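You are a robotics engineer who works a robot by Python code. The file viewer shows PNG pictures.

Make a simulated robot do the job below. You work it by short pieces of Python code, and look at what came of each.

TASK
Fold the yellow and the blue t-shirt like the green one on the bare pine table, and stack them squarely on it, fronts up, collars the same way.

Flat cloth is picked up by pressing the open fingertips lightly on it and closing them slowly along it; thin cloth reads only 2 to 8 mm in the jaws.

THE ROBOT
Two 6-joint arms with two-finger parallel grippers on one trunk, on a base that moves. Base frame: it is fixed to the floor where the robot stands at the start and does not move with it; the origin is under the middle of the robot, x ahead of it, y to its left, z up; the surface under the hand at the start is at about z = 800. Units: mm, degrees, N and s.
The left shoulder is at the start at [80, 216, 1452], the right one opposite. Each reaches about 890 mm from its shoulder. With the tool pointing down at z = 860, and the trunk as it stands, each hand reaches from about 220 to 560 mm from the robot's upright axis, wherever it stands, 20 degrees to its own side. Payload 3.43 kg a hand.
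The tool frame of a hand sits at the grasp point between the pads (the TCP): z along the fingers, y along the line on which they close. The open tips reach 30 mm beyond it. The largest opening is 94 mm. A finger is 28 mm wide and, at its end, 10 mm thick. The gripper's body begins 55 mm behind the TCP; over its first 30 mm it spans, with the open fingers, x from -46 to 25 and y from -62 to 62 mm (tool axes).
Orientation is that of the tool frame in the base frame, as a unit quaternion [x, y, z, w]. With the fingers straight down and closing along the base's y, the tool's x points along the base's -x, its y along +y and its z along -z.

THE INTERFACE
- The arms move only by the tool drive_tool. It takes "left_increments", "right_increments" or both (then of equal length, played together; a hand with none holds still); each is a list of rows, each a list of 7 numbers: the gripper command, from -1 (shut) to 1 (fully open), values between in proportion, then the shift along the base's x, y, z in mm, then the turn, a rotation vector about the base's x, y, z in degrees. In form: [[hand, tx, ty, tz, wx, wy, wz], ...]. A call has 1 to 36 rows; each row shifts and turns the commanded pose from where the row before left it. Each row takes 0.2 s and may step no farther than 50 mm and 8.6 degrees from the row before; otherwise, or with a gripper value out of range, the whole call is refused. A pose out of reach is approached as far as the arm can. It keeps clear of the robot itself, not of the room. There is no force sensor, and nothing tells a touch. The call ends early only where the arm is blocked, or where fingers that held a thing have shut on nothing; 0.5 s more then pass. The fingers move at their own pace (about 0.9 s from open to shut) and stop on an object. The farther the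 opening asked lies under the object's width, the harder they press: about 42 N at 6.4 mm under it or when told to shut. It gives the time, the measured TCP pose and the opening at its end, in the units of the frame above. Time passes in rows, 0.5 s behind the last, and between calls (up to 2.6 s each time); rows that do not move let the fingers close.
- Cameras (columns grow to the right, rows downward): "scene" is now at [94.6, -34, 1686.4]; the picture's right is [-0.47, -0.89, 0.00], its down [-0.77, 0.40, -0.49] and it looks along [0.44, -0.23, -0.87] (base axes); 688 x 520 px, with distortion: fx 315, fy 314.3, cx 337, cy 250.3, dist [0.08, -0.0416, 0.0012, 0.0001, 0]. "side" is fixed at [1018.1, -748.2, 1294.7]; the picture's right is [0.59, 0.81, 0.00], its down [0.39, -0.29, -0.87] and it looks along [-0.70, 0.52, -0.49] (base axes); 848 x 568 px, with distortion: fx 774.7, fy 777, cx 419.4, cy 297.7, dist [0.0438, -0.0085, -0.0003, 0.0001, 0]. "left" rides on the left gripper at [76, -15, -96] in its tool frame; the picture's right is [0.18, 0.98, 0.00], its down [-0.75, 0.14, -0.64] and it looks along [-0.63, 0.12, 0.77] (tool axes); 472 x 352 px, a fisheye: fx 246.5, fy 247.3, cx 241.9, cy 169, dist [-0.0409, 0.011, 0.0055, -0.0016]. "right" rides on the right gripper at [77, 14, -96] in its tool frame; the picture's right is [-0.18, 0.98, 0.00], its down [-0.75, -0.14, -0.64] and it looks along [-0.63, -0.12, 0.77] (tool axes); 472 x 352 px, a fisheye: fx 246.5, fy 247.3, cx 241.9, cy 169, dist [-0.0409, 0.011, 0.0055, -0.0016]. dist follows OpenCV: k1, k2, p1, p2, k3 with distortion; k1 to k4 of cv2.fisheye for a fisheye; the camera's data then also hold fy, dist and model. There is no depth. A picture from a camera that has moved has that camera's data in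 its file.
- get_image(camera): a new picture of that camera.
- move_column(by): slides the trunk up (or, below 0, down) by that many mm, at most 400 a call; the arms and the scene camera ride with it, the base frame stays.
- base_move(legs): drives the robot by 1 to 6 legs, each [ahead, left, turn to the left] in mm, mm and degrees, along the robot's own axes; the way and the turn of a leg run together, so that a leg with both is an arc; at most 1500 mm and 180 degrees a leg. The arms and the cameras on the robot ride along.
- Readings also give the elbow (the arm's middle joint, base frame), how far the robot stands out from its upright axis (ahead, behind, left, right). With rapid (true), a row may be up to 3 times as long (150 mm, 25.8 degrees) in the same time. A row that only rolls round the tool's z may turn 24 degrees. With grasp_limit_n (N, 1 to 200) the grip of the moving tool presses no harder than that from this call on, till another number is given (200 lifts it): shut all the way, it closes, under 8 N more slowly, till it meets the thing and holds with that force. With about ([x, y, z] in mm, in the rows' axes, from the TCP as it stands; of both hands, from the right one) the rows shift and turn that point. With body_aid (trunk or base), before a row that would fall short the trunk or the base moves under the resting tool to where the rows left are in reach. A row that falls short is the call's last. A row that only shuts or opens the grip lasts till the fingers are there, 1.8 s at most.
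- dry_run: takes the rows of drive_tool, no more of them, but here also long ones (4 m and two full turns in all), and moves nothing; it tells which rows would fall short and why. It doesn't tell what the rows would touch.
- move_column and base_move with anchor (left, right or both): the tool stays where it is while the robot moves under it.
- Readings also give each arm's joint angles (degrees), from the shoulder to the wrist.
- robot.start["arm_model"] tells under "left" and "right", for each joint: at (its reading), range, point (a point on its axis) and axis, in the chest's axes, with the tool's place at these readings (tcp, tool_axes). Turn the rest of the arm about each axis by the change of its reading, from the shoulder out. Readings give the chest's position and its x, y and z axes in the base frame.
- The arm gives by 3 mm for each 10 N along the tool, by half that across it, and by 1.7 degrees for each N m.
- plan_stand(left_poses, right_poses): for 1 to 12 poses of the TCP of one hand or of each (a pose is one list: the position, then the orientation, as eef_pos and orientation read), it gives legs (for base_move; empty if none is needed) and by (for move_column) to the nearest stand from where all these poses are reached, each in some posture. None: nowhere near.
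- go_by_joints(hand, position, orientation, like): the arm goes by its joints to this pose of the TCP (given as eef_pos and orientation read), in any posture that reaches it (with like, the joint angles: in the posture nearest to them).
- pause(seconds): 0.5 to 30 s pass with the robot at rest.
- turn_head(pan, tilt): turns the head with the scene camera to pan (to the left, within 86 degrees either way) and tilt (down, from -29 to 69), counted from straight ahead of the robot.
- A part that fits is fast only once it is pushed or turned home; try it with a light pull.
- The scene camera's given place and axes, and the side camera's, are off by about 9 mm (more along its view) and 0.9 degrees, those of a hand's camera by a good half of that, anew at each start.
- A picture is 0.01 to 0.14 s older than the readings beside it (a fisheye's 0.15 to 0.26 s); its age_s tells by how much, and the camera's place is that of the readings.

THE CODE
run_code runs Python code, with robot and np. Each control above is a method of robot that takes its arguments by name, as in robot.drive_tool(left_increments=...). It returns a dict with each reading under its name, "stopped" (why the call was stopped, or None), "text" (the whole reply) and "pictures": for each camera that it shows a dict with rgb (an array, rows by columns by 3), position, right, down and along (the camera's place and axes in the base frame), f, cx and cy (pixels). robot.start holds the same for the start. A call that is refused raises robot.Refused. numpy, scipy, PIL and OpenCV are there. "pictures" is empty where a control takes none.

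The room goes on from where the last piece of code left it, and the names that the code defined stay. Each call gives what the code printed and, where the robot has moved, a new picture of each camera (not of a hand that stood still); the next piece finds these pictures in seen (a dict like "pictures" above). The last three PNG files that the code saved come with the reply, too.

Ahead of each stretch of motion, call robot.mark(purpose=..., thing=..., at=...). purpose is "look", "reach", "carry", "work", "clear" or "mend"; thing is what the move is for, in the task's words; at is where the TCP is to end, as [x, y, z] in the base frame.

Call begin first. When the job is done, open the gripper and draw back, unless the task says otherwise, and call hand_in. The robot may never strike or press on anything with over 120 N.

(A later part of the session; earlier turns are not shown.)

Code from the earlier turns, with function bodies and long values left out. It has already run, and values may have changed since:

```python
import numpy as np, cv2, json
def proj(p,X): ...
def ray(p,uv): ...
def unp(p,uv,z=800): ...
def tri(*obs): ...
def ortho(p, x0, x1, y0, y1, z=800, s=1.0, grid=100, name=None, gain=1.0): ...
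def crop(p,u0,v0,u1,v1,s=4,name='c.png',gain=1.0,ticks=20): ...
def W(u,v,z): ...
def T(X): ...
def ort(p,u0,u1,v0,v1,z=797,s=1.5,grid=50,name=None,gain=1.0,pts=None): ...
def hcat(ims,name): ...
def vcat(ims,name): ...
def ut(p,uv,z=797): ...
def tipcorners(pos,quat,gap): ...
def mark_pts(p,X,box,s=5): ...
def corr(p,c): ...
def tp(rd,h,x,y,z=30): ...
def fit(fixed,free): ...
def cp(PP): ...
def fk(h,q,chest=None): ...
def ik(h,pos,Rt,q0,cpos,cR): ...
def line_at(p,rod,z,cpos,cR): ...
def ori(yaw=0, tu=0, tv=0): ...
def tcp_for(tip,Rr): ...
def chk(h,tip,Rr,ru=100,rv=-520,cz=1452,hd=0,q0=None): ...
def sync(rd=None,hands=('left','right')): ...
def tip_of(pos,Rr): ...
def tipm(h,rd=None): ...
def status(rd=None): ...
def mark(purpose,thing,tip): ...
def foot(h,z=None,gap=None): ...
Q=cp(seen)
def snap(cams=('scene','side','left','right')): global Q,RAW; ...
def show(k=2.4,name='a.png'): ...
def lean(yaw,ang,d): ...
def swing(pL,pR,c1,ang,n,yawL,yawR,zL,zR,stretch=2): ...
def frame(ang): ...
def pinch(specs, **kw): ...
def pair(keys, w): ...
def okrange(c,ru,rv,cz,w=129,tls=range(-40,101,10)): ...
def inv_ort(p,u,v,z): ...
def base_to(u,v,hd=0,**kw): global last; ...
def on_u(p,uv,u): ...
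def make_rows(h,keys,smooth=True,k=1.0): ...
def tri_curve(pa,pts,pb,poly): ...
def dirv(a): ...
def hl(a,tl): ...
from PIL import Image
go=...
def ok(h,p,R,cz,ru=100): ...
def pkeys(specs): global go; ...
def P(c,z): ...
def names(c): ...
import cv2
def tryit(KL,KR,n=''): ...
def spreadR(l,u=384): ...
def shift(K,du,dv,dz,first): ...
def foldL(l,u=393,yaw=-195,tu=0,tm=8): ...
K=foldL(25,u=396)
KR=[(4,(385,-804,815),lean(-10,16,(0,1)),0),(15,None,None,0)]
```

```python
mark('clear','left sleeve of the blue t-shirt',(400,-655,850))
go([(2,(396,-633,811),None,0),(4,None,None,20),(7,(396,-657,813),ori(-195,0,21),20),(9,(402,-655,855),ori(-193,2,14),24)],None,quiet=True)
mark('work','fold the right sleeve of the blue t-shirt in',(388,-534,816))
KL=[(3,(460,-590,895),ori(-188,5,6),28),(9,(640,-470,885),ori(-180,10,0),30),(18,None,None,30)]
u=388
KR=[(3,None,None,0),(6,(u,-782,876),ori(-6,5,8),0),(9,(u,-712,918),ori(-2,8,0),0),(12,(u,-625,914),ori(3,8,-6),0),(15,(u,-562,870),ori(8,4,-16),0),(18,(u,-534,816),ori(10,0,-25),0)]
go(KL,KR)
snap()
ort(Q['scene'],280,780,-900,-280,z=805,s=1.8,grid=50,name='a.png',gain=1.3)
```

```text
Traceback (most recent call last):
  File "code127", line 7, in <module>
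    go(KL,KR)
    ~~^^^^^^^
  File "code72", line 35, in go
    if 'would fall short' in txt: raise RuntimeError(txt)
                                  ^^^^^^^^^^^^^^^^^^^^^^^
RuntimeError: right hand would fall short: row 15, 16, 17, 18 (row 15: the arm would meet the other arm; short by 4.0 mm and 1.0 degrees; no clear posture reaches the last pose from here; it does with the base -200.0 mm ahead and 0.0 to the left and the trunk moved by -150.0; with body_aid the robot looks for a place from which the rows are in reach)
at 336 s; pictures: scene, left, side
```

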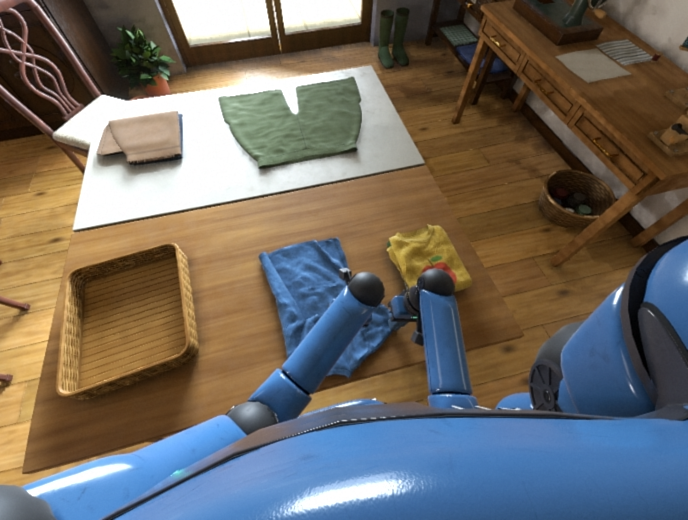

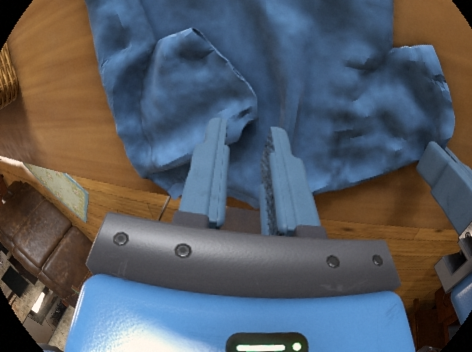

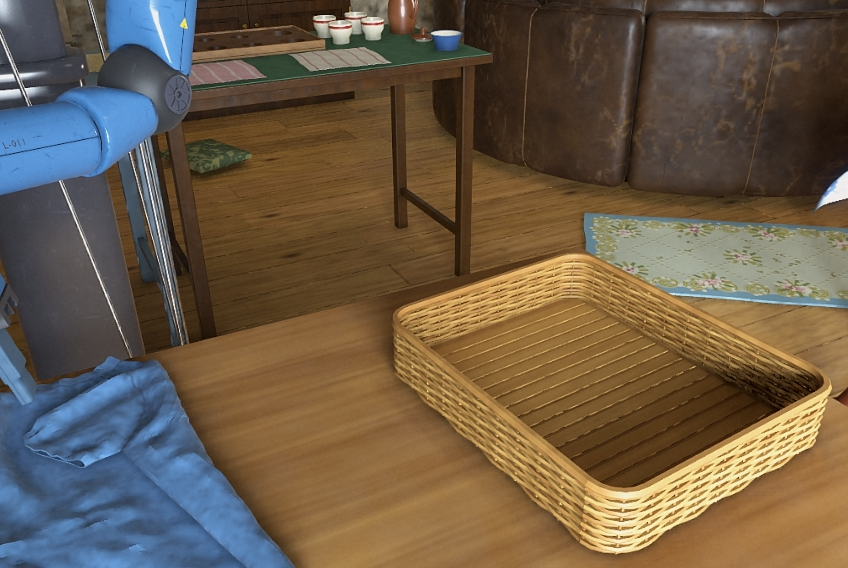

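```python
ort(Q['left'],280,560,-800,-440,z=808,s=2.5,grid=20,gain=1.3,name='b.png') if snap() is None or True else None
KR=[(3,None,None,0),(6,(u,-782,876),ori(-6,5,8),0),(9,(u,-712,918),ori(-2,8,0),0),(12,(u,-625,914),ori(3,8,-5),0),(15,(u,-562,870),ori(8,4,-14),0),(18,(u,-534,816),ori(10,0,-22),0)]
for vv in (-340,-300,-260):
    KL=[(3,(455,-575,900),ori(-188,5,6),28),(10,(600,vv,925),ori(-180,8,0),30),(18,None,None,30)]
    tryit(KL,KR,str(vv))
```

```text
-340 rows 20 max step 47.8 3.4 left hand would fall short: row 8, 9, 10 (row 8: joint 6 at its end (1 is at the shoulder); short by 43.0 mm and 1.0 degrees; no clear posture reaches the last pose from here; it does with the base 71.0 mm ahead and 71.0 to the left; it does with the tool turned by [15.0, -2.0, 2.0] degrees about the base axes; with body_aid the robot looks for a place from which the rows are in reach)
right hand would fall short: row 18, 19, 20 (row 18: the arm would meet the other arm; short by 7.0 mm and 1.0 degrees; no clear posture reaches the last pose from here; it does with the base -200.0 mm ahead and 0.0 to the left and the trunk moved by -150.0; with body_aid the robot looks for a place from which the rows are in reach)
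-300 rows 22 max step 49.0 3.1 left hand would fall short: row 8, 9, 10, 11 (row 8: joint 6 at its end (1 is at the shoulder); short by 35.0 mm and 1.0 degrees; another posture of the arm reaches the last pose; with body_aid the robot looks for a place from which the rows are in reach)
right hand would fall short: row 20, 21, 22 (row 20: the arm would meet the other arm; short by 8.0 mm and 1.0 degrees; no clear posture reaches the last pose from here; it does with the base -200.0 mm ahead and 0.0 to the left and the trunk moved by -150.0; with body_aid the robot looks for a place from which the rows are in reach)
-260 rows 26 max step 47.6 2.7 left hand would fall short: row 9, 10, 11, 12, 13 (row 9: joint 6 at its end (1 is at the shoulder); short by 46.0 mm and 1.0 degrees; another posture of the arm reaches the last pose; with body_aid the robot looks for a place from which the rows are in reach)
right hand would fall short: row 23, 24, 25 (row 23: the arm would meet the other arm; short by 11.0 mm and 1.0 degrees; no clear posture reaches the last pose from here; it does with the base -200.0 mm ahead and 0.0 to the left and the trunk moved by -150.0; with body_aid the robot looks for a place from which the rows are in reach)
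at 336 s; pictures: scene, side, b.png
```

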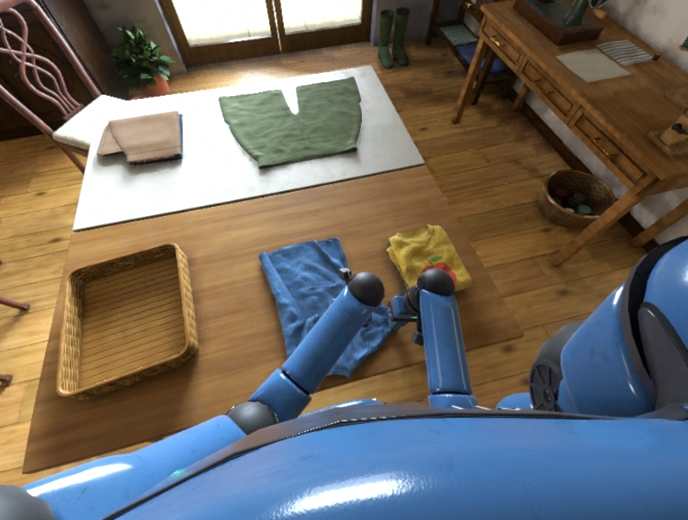

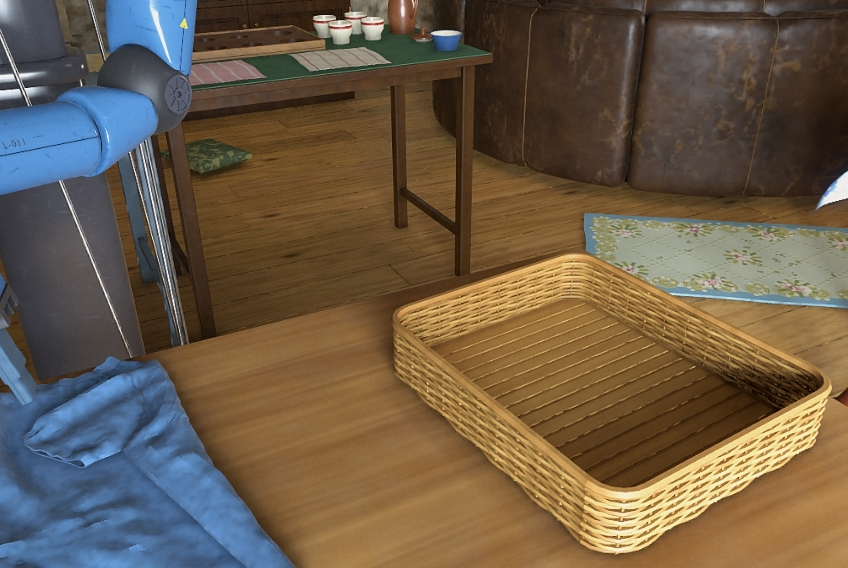

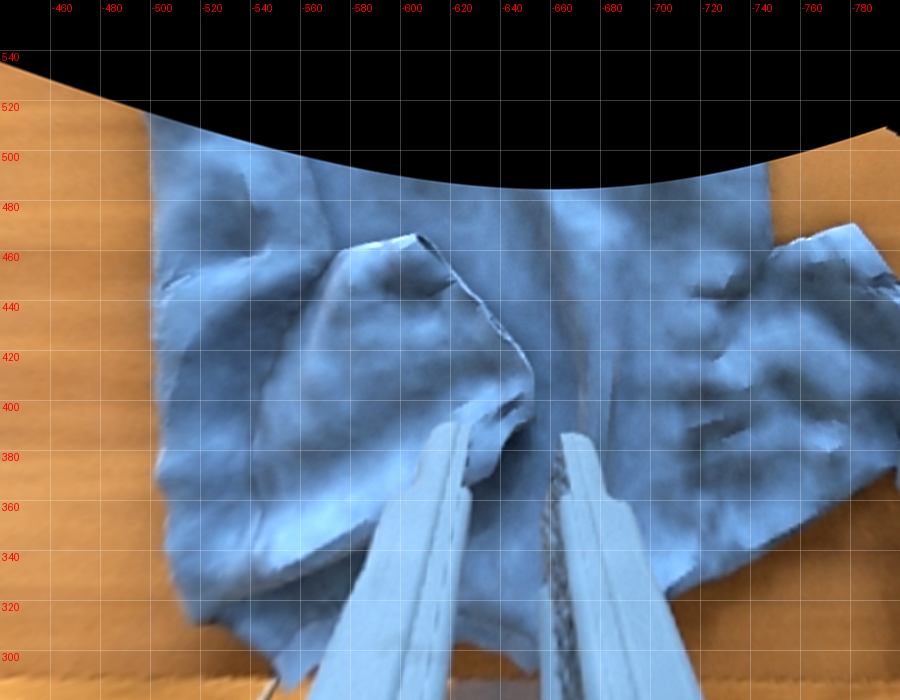

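```python
mark('clear','left sleeve of the blue t-shirt',(610,-340,920))
go([(3,(450,-580,895),ori(-182,5,6),28),(11,(610,-340,920),ori(-150,8,0),30)],None)
snap()
ort(Q['scene'],260,780,-900,-280,z=805,s=1.8,grid=50,name='a.png',gain=1.3)
KR=[(3,(u,-782,876),ori(-6,5,8),0),(6,(u,-712,918),ori(-2,8,0),0),(9,(u,-625,914),ori(3,8,-5),0),(12,(u,-562,870),ori(8,4,-14),0),(15,(u,-536,817),ori(10,0,-22),0)]
tryit(None,KR)
```

```text
left tip [ 609.6 -340.8  920.6] err [-0.4 -0.8  0.6] 0.1 gap 31.2 q [3.0, 16.0, 0.0, 91.9, 0.3, -99.8, -152.6]
right tip [ 384.5 -804.9  815.3] err [-0.7 -0.9  0.3] 0.3 gap 3.2 q [16.3, -14.1, 0.0, 105.8, 15.6, -95.9, -5.3]
t 338.5 chest [  48.  -579.4 1429.1] stopped None
 rows 15 max step 31.6 3.8 every row is in reach
at 339 s; pictures: scene, left, side, a.png
```

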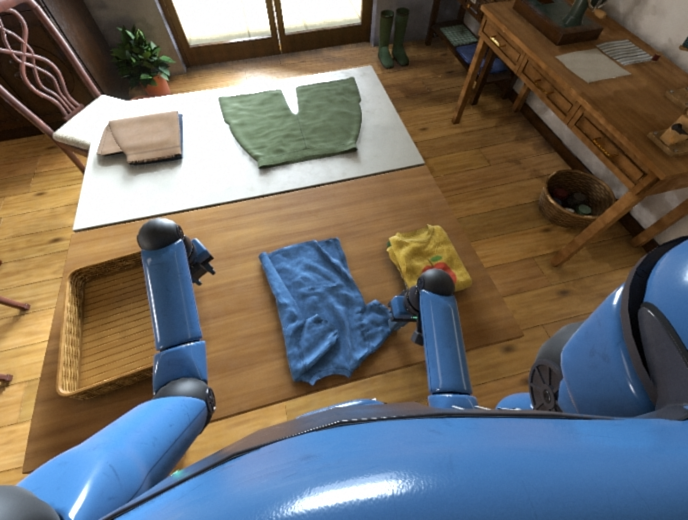

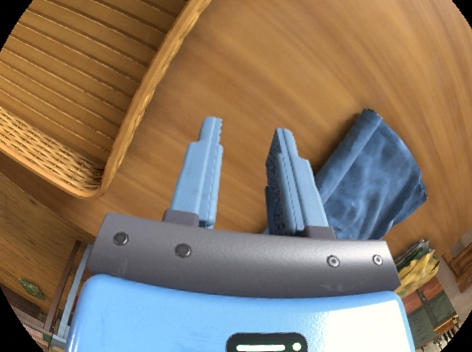

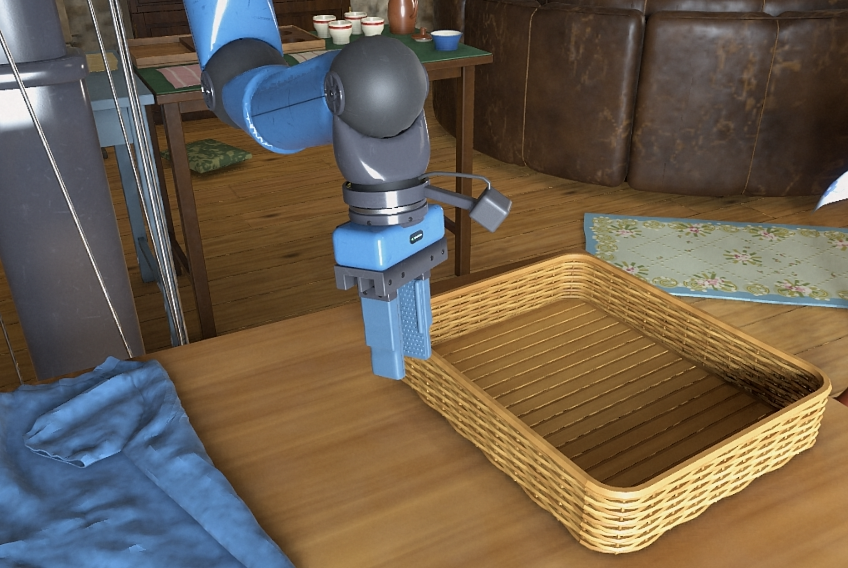

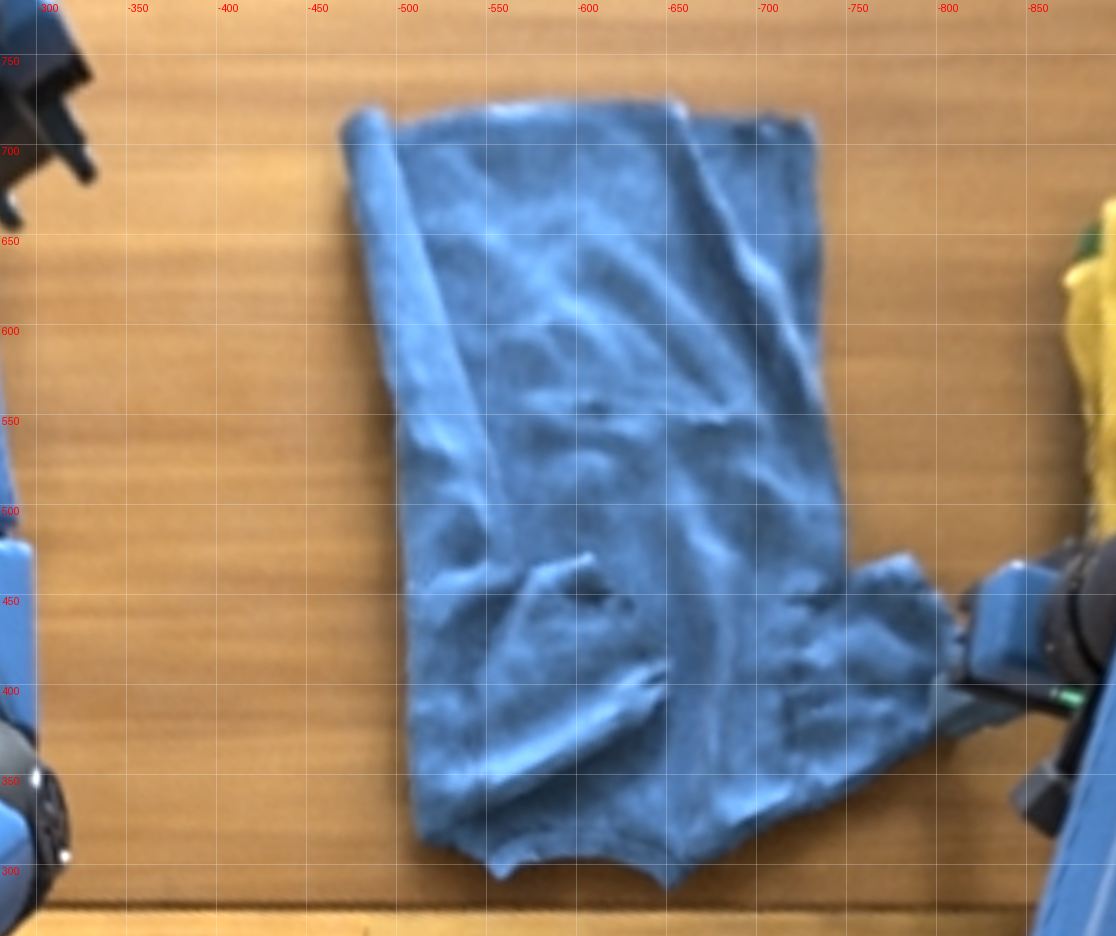

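```python
mark('work','fold the right sleeve of the blue t-shirt in',(390,-547,818))
u=390
KR=[(3,(u-3,-797,872),ori(-6,5,8),0),(6,(u,-728,916),ori(-2,8,0),0),(9,(u,-640,914),ori(3,8,-5),0),(12,(u+2,-576,870),ori(8,4,-14),0),(15,(u+3,-548,819),ori(10,0,-22),0)]
go(None,KR)
snap()
ort(Q['scene'],260,780,-900,-280,z=805,s=1.8,grid=50,name='a.png',gain=1.3)
ort(Q['right'],260,560,-760,-440,z=808,s=2.5,grid=20,gain=1.4,name='b.png')
```

```text
left tip [ 609.8 -340.4  920.3] err [-0.2 -0.5  0.3] 0.1 gap 31.2 q [2.9, 15.9, 0.0, 91.9, 0.3, -99.8, -152.6]
right tip [ 392.8 -548.7  819.5] err [-0.2 -0.6  0.5] 0.2 gap 3.2 q [-51.7, 11.7, 0.0, 76.9, -14.1, -105.9, 39.9]
t 342.0 chest [  48.5 -578.6 1429.1] stopped None
at 343 s; pictures: scene, right, side, a.png, b.png
```

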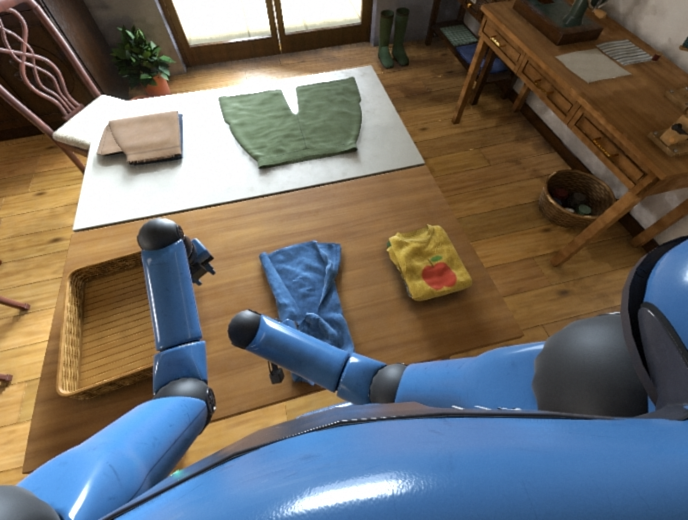

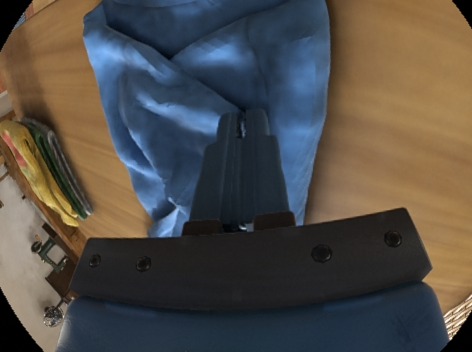

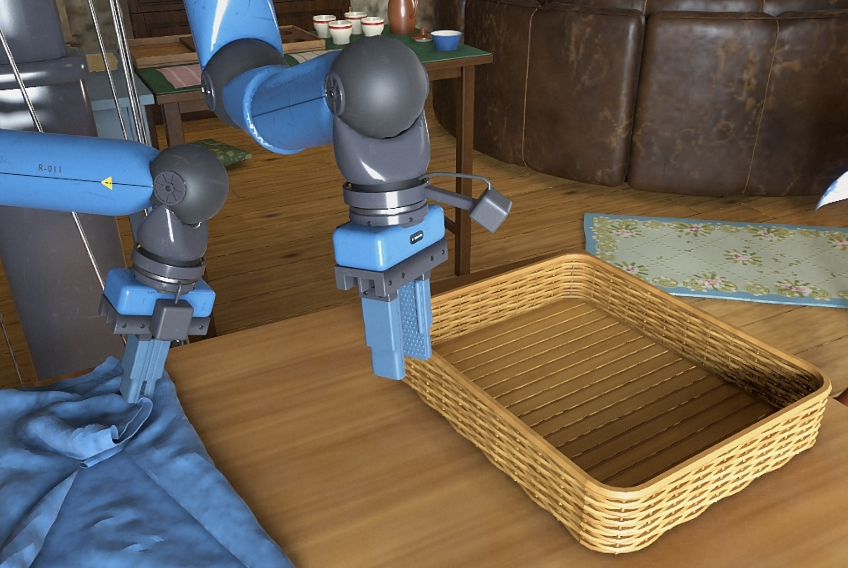

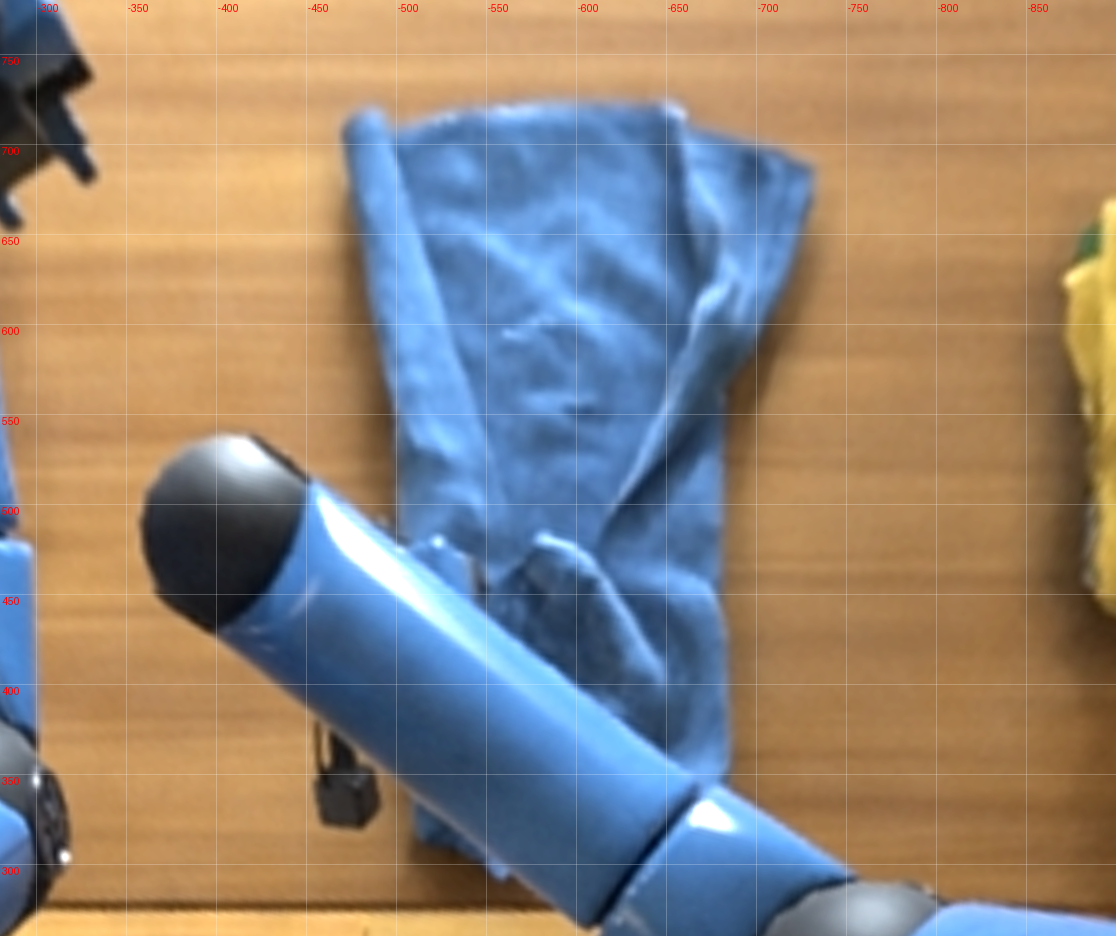

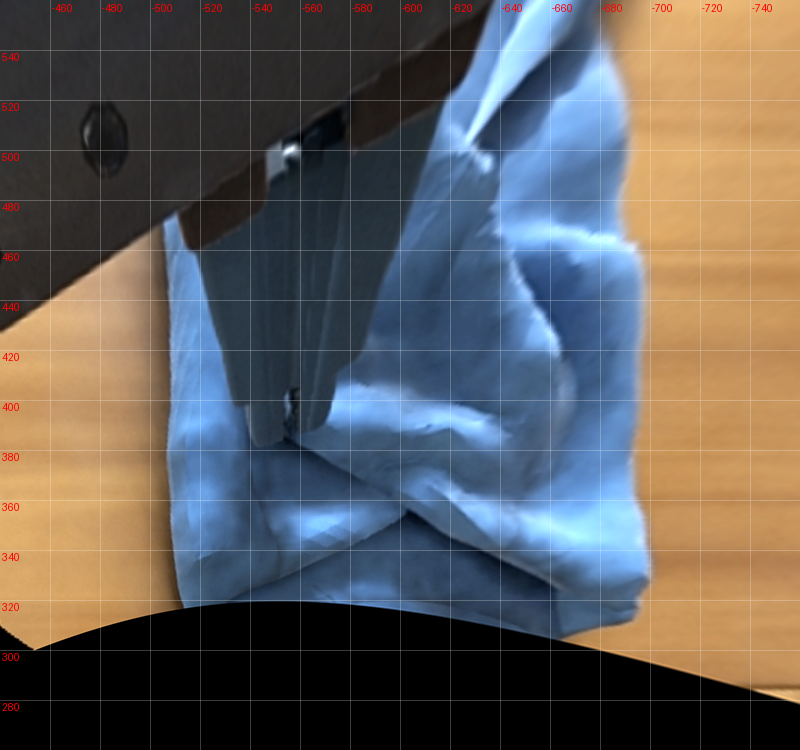

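```python
mark('clear','right sleeve of the blue t-shirt',(398,-528,860))
go(None,[(2,(393,-546,821),None,20),(4,(393,-531,826),ori(10,0,-20),20),(6,(398,-528,862),ori(10,3,-12),24)],quiet=True)
mark('reach','hem flaps of the blue t-shirt',(676,-718,862))
go(None,[(3,(450,-570,892),ori(15,6,-5),28),(10,(672,-716,868),ori(35,10,0),32)],quiet=True)
go([(6,(690,-488,868),ori(-163,10,0),34)],None,quiet=True)
last=robot.move_column(by=-100,anchor='both'); sync(); status()
snap()
ort(Q['scene'],260,780,-900,-280,z=805,s=1.8,grid=50,name='a.png',gain=1.3)
a=ort(Q['left'],560,760,-600,-420,z=810,s=4,grid=20,gain=1.3)
b=ort(Q['right'],560,760,-780,-600,z=806,s=4,grid=20,gain=1.3)
hcat([a,b],'b.png')
```

```text
left tip [ 689.6 -488.7  868.7] err [0. 0. 0.] 0.0 gap 34.0 q [-13.4, 31.5, 0.0, 75.8, -2.3, -97.6, -149.9]
right tip [ 671.4 -716.5  868.4] err [0. 0. 0.] 0.0 gap 31.2 q [-8.9, 27.0, 0.0, 83.3, -1.5, -100.2, -26.5]
t 351.7 chest [  48.3 -579.1 1330.6] stopped None
at 352 s; pictures: scene, right, left, side, a.png, b.png
```

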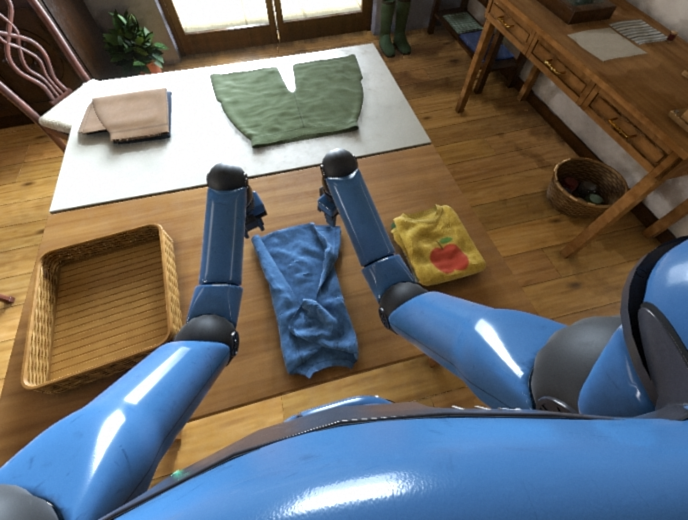

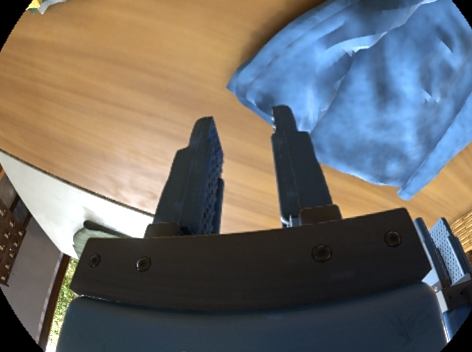

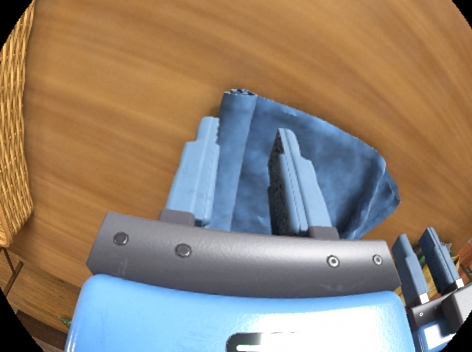

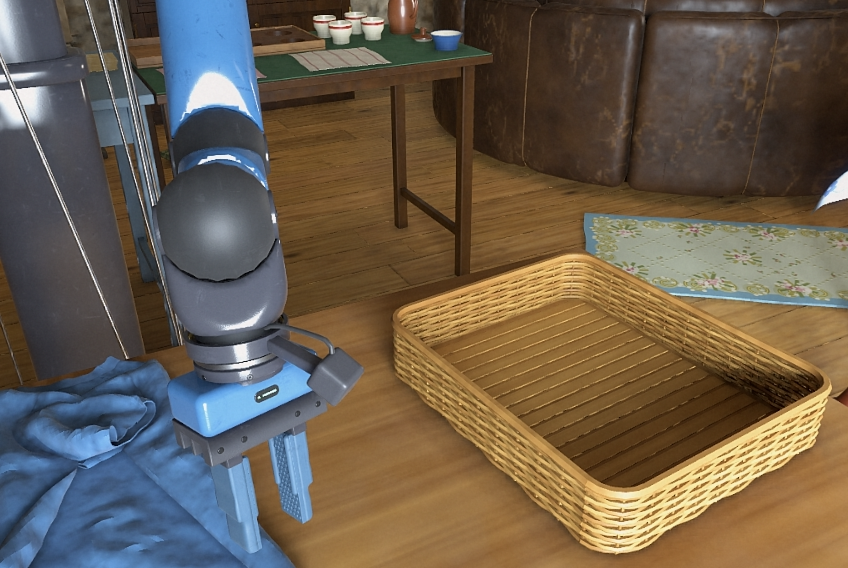

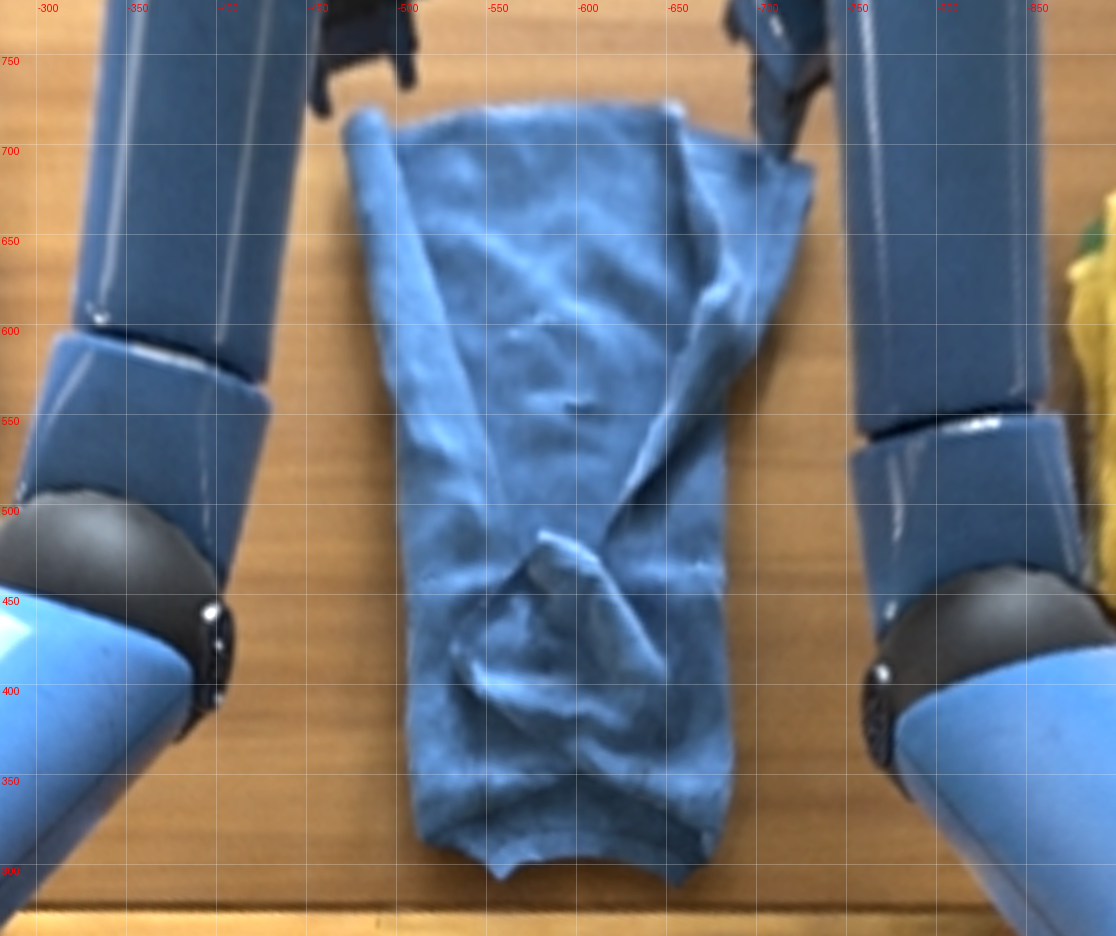

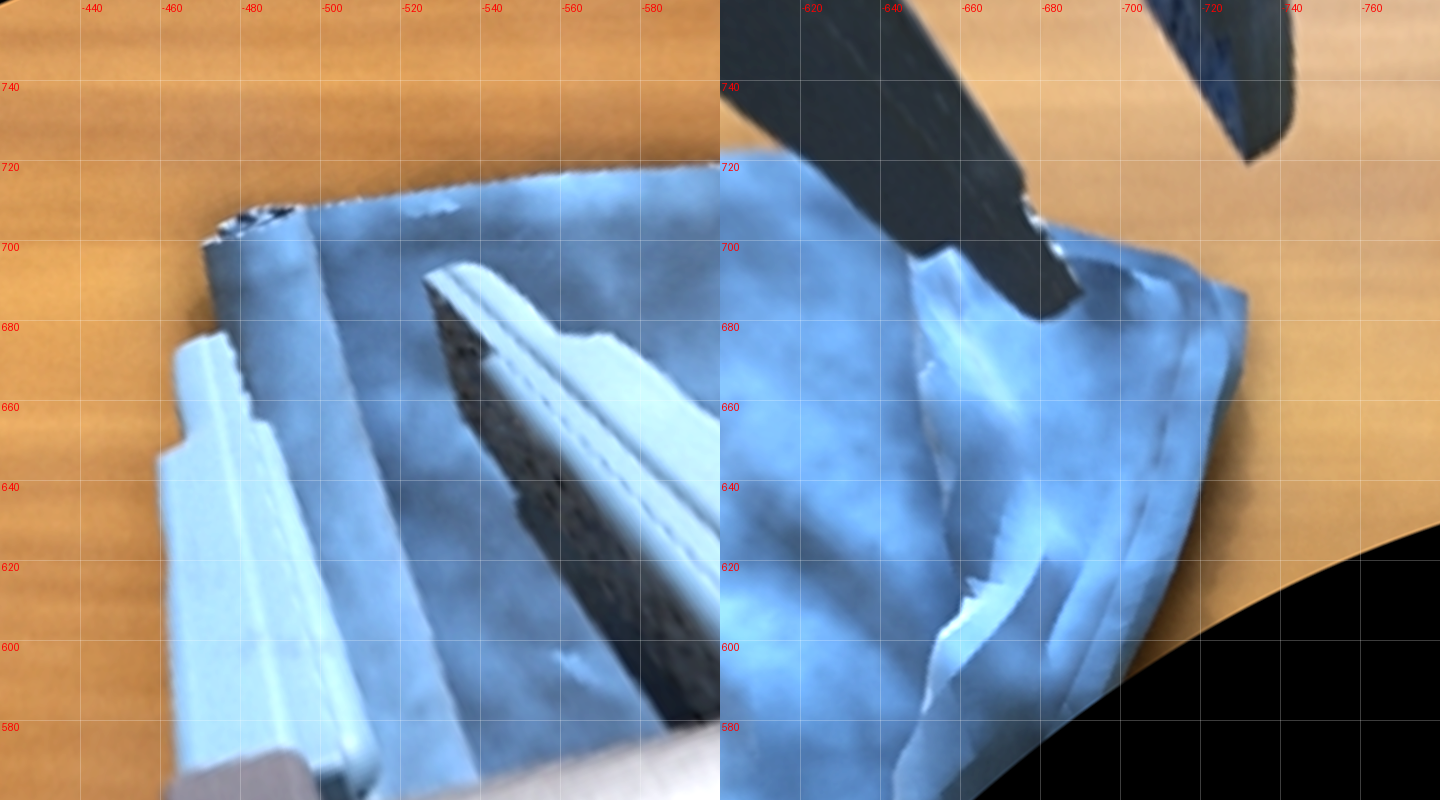

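```python
ims=[robot.get_image(camera='left')['pictures']['left']['rgb'].astype(float) for _ in range(4)]
m=np.mean(ims,0)[75:135,205:275]
Image.fromarray(np.clip(cv2.resize(m,None,fx=14,fy=14,interpolation=cv2.INTER_CUBIC)*1.4,0,255).astype(np.uint8)).save('a.png')
crop(Q['right'],210,0,470,220,s=4.5,name='b.png',gain=1.15)
crop(Q['side'],0,340,320,568,s=4,name='c.png',gain=1.2)
```

```text
at 352 s; pictures: a.png, b.png, c.png
```

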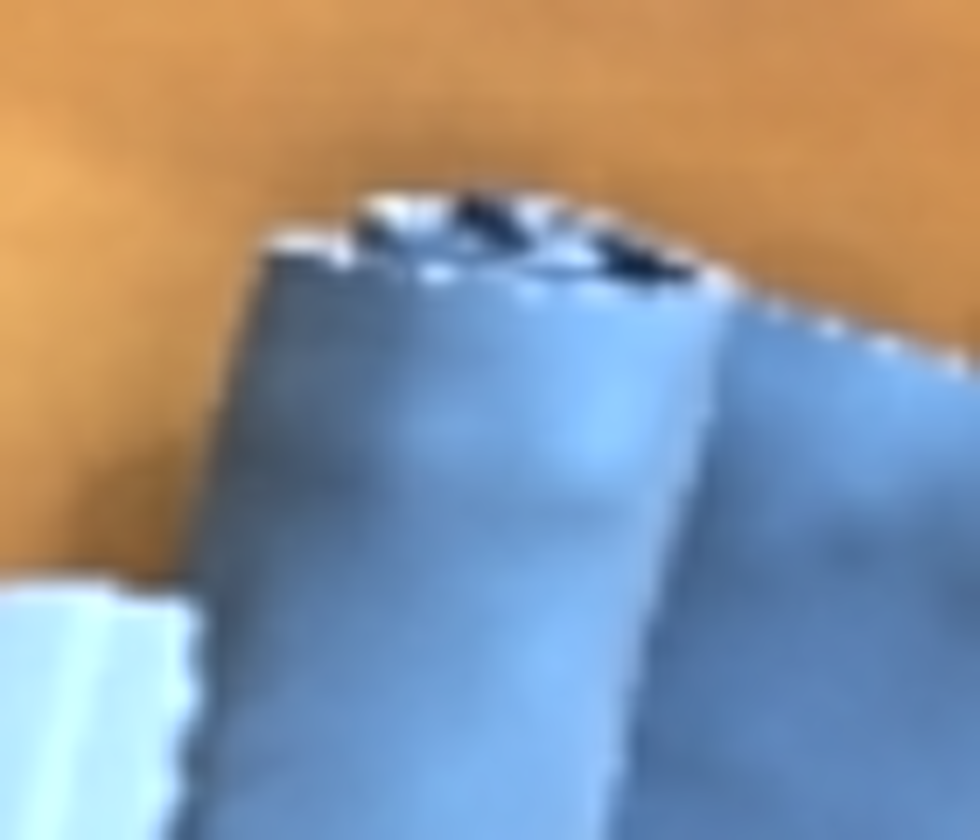

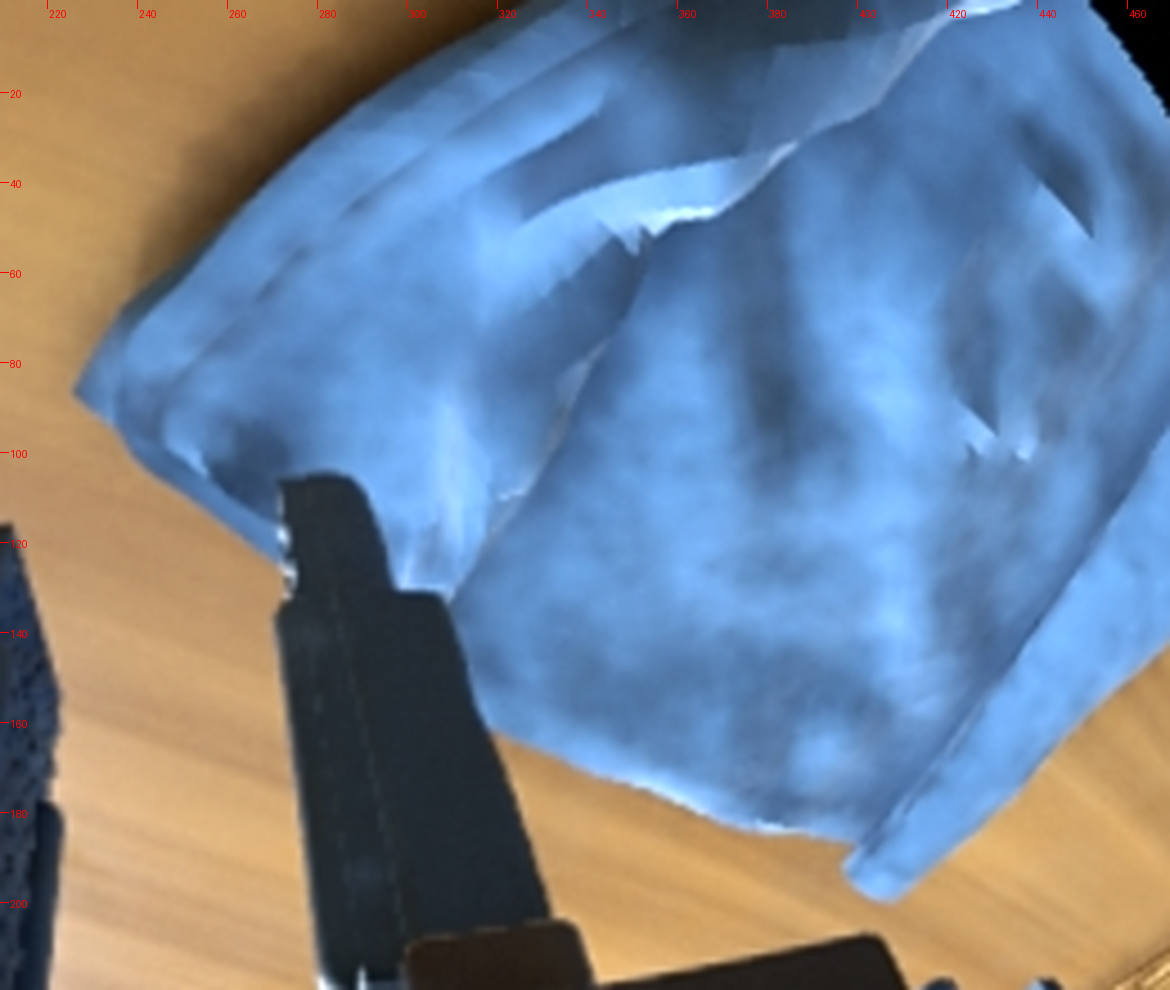

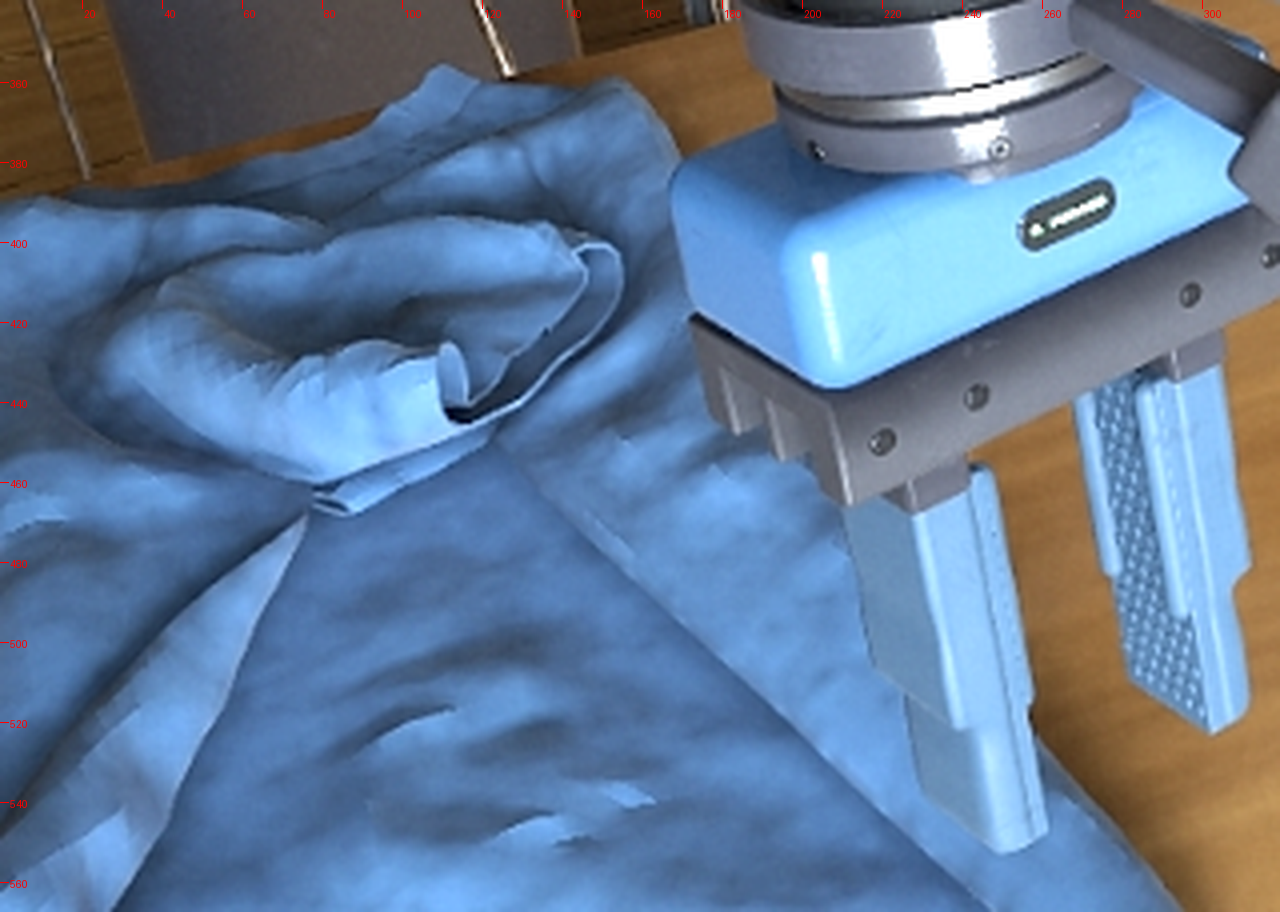

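```python
mark('reach','hem flaps of the blue t-shirt',(683,-724,801))
d=(-0.47,0.88)
_,KR=pkeys({'right':((682.8,-724.5),d,28,31,803.5,6)})
KR=[(2,(682.8,-724.5,835),lean(30,1,d),31)]+[(k[0]+2,)+tuple(k[1:]) for k in KR]
n=KR[-1][0]
KL=[(3,(690,-486.5,830),ori(-165,3),38),(5,(690,-486.5,811),ori(-165,0),38),(6,None,None,33),(10,(690,-488,811),None,13),(11,None,None,0),(max(n,14),None,None,0)]
go(KL,KR,smooth=False)
mark('work','fold the left hem flap of the blue t-shirt in',(696,-533,818))
go([(2,(692,-497,832),ori(-168,0,2),0),(4,(695,-519,832),ori(-173,0,7),0),(6,(697,-533,818),ori(-177,0,14),0)],[(3,(678,-714,812),lean(28,10,d),0),(6,None,None,0)])
snap()
ort(Q['scene'],260,780,-900,-280,z=805,s=1.8,grid=50,name='a.png',gain=1.3)
ort(Q['left'],560,760,-620,-420,z=810,s=4,grid=20,gain=1.3,name='b.png')
```

```text
left tip [ 689.5 -488.1  810.9] err [-0.7 -0.1 -0.1] 0.4 gap 4.4 q [-12.4, 38.5, 0.0, 53.9, 0.0, -92.0, -152.7]
right tip [ 676.2 -712.9  802.4] err [-0.1  0.   0.7] 0.4 gap 3.2 q [-6.3, 36.6, 0.0, 55.6, 5.4, -94.6, -21.3]
t 355.2 chest [  48.2 -579.3 1330.5] stopped None
left tip [ 696.8 -533.8  817.4] err [-0.3 -0.7 -0.6] 0.2 gap 4.4 q [-21.7, 49.9, 0.0, 32.4, -12.9, -87.4, -154.1]
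right tip [ 678.  -714.5  811.6] err [ 0.1 -0.5 -0.4] 0.2 gap 3.2 q [-4.6, 38.1, 0.0, 54.1, 9.2, -96.4, -22.8]
t 357.0 chest [  48.8 -579.7 1330.5] stopped None
at 358 s; pictures: scene, right, left, side, a.png, b.png
```

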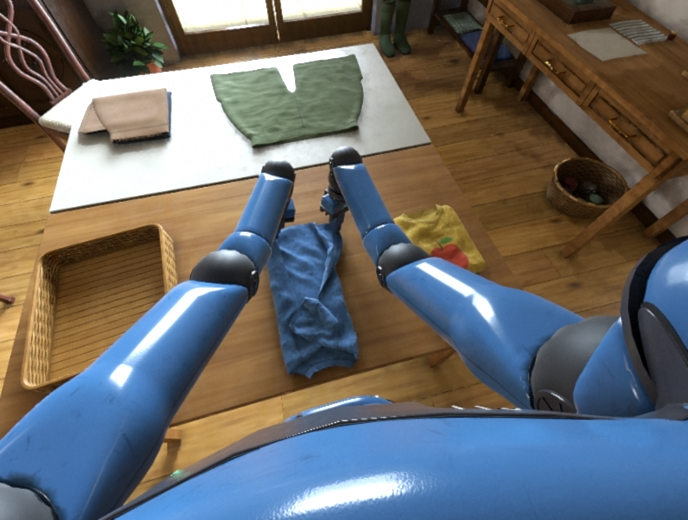

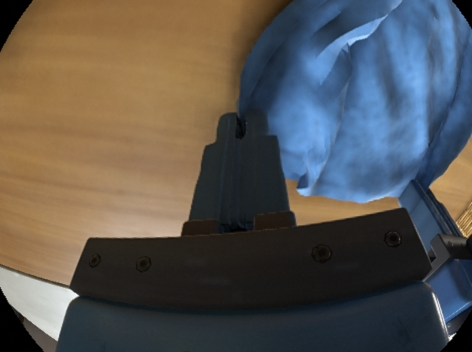

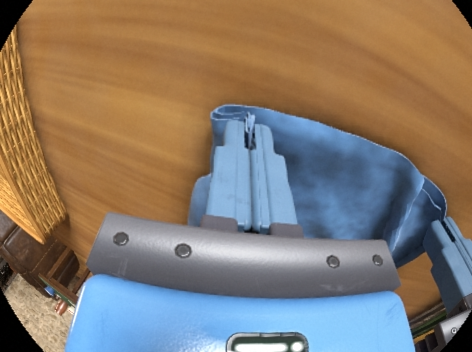

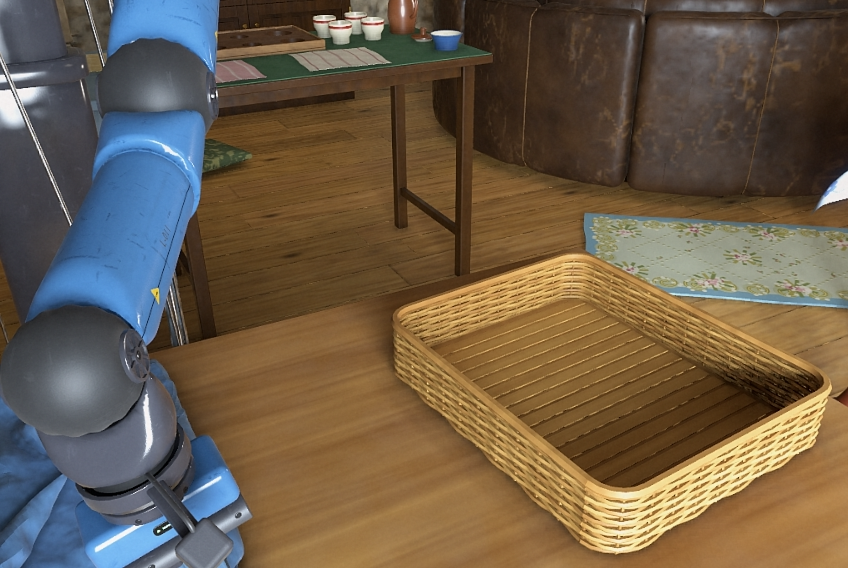

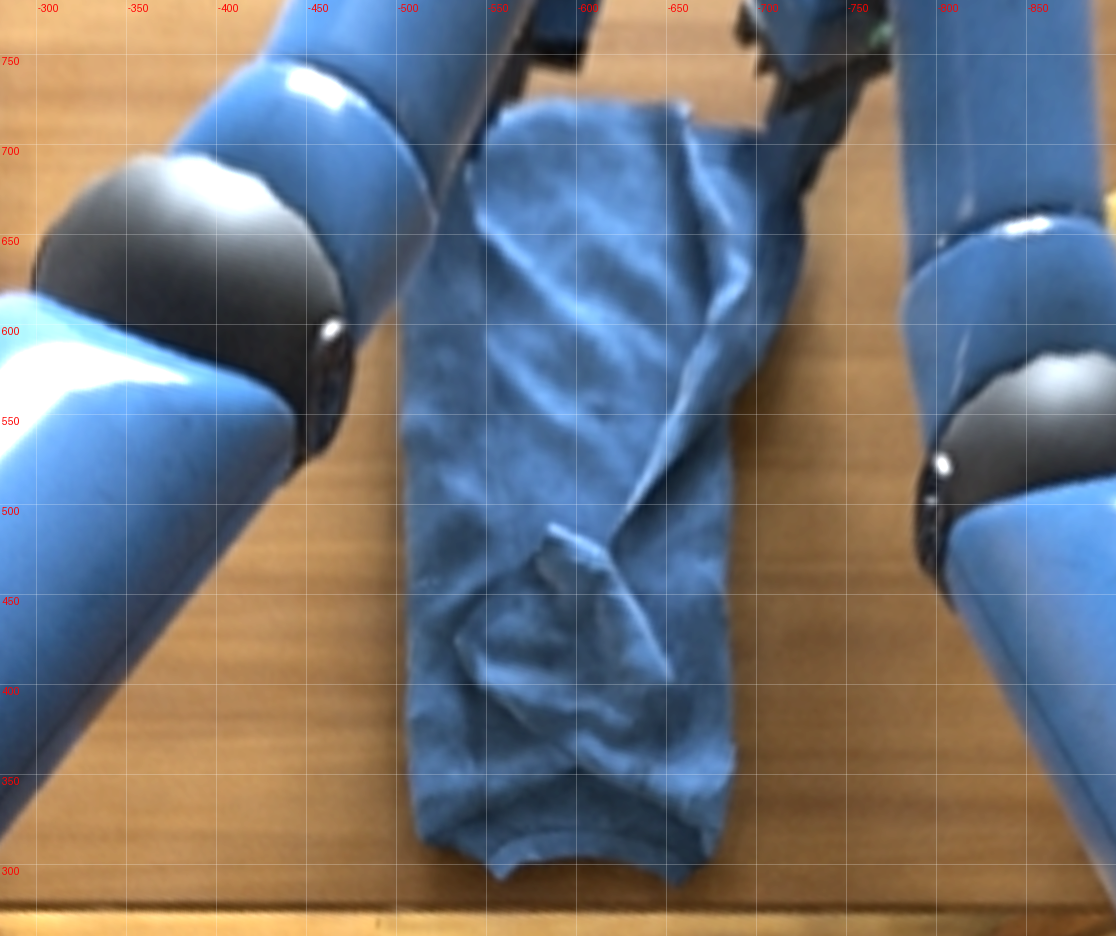

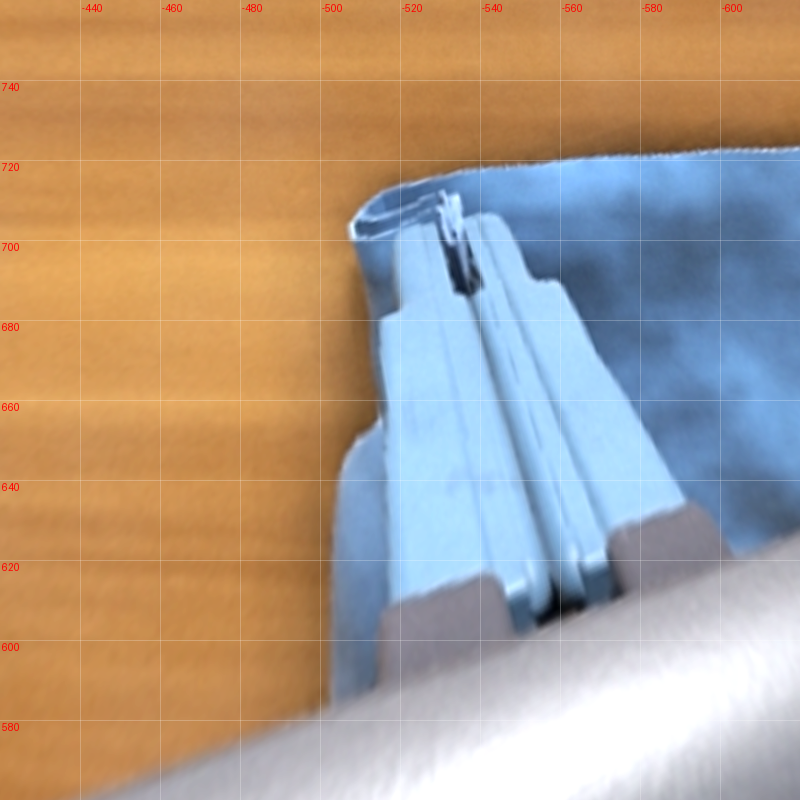

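```python
mark('clear','left hem flap of the blue t-shirt',(700,-440,865))
go([(2,(697,-534,808),None,0),(4,(697,-541,810),None,20),(6,(697,-551,819),ori(-177,2,12),20),(8,(697,-545,848),ori(-170,6,6),24),(15,(700,-430,868),ori(-120,10,0),34)],None,quiet=True)
mark('work','fold the right hem flap of the blue t-shirt in',(702,-643,816))
go([(4,(705,-425,868),ori(-90,10,0),34),(10,None,None,34)],[(3,(690,-712,845),ori(20,2,6),0),(6,(699,-677,856),ori(2,4,-3),0),(8,(702,-652,840),ori(-10,4,-9),0),(10,(703,-643,816),ori(-18,4,-14),0)])
snap()
ort(Q['scene'],260,780,-900,-280,z=805,s=1.8,grid=50,name='a.png',gain=1.3)
ort(Q['right'],540,760,-740,-460,z=810,s=3.5,grid=20,gain=1.3,name='b.png')
```

```text
left tip [ 704.7 -425.1  867.7] err [-0.5 -0.2 -0.3] 0.4 gap 34.4 q [-6.6, 32.0, 0.0, 74.8, -1.5, -96.7, -83.6]
right tip [ 703.2 -643.1  816.2] err [ 0.3 -0.2  0.3] 0.3 gap 3.2 q [-20.5, 45.0, 0.0, 41.4, -14.4, -87.8, 39.0]
t 364.4 chest [  48.3 -579.2 1330.5] stopped None
at 364 s; pictures: scene, right, left, side, a.png, b.png
```

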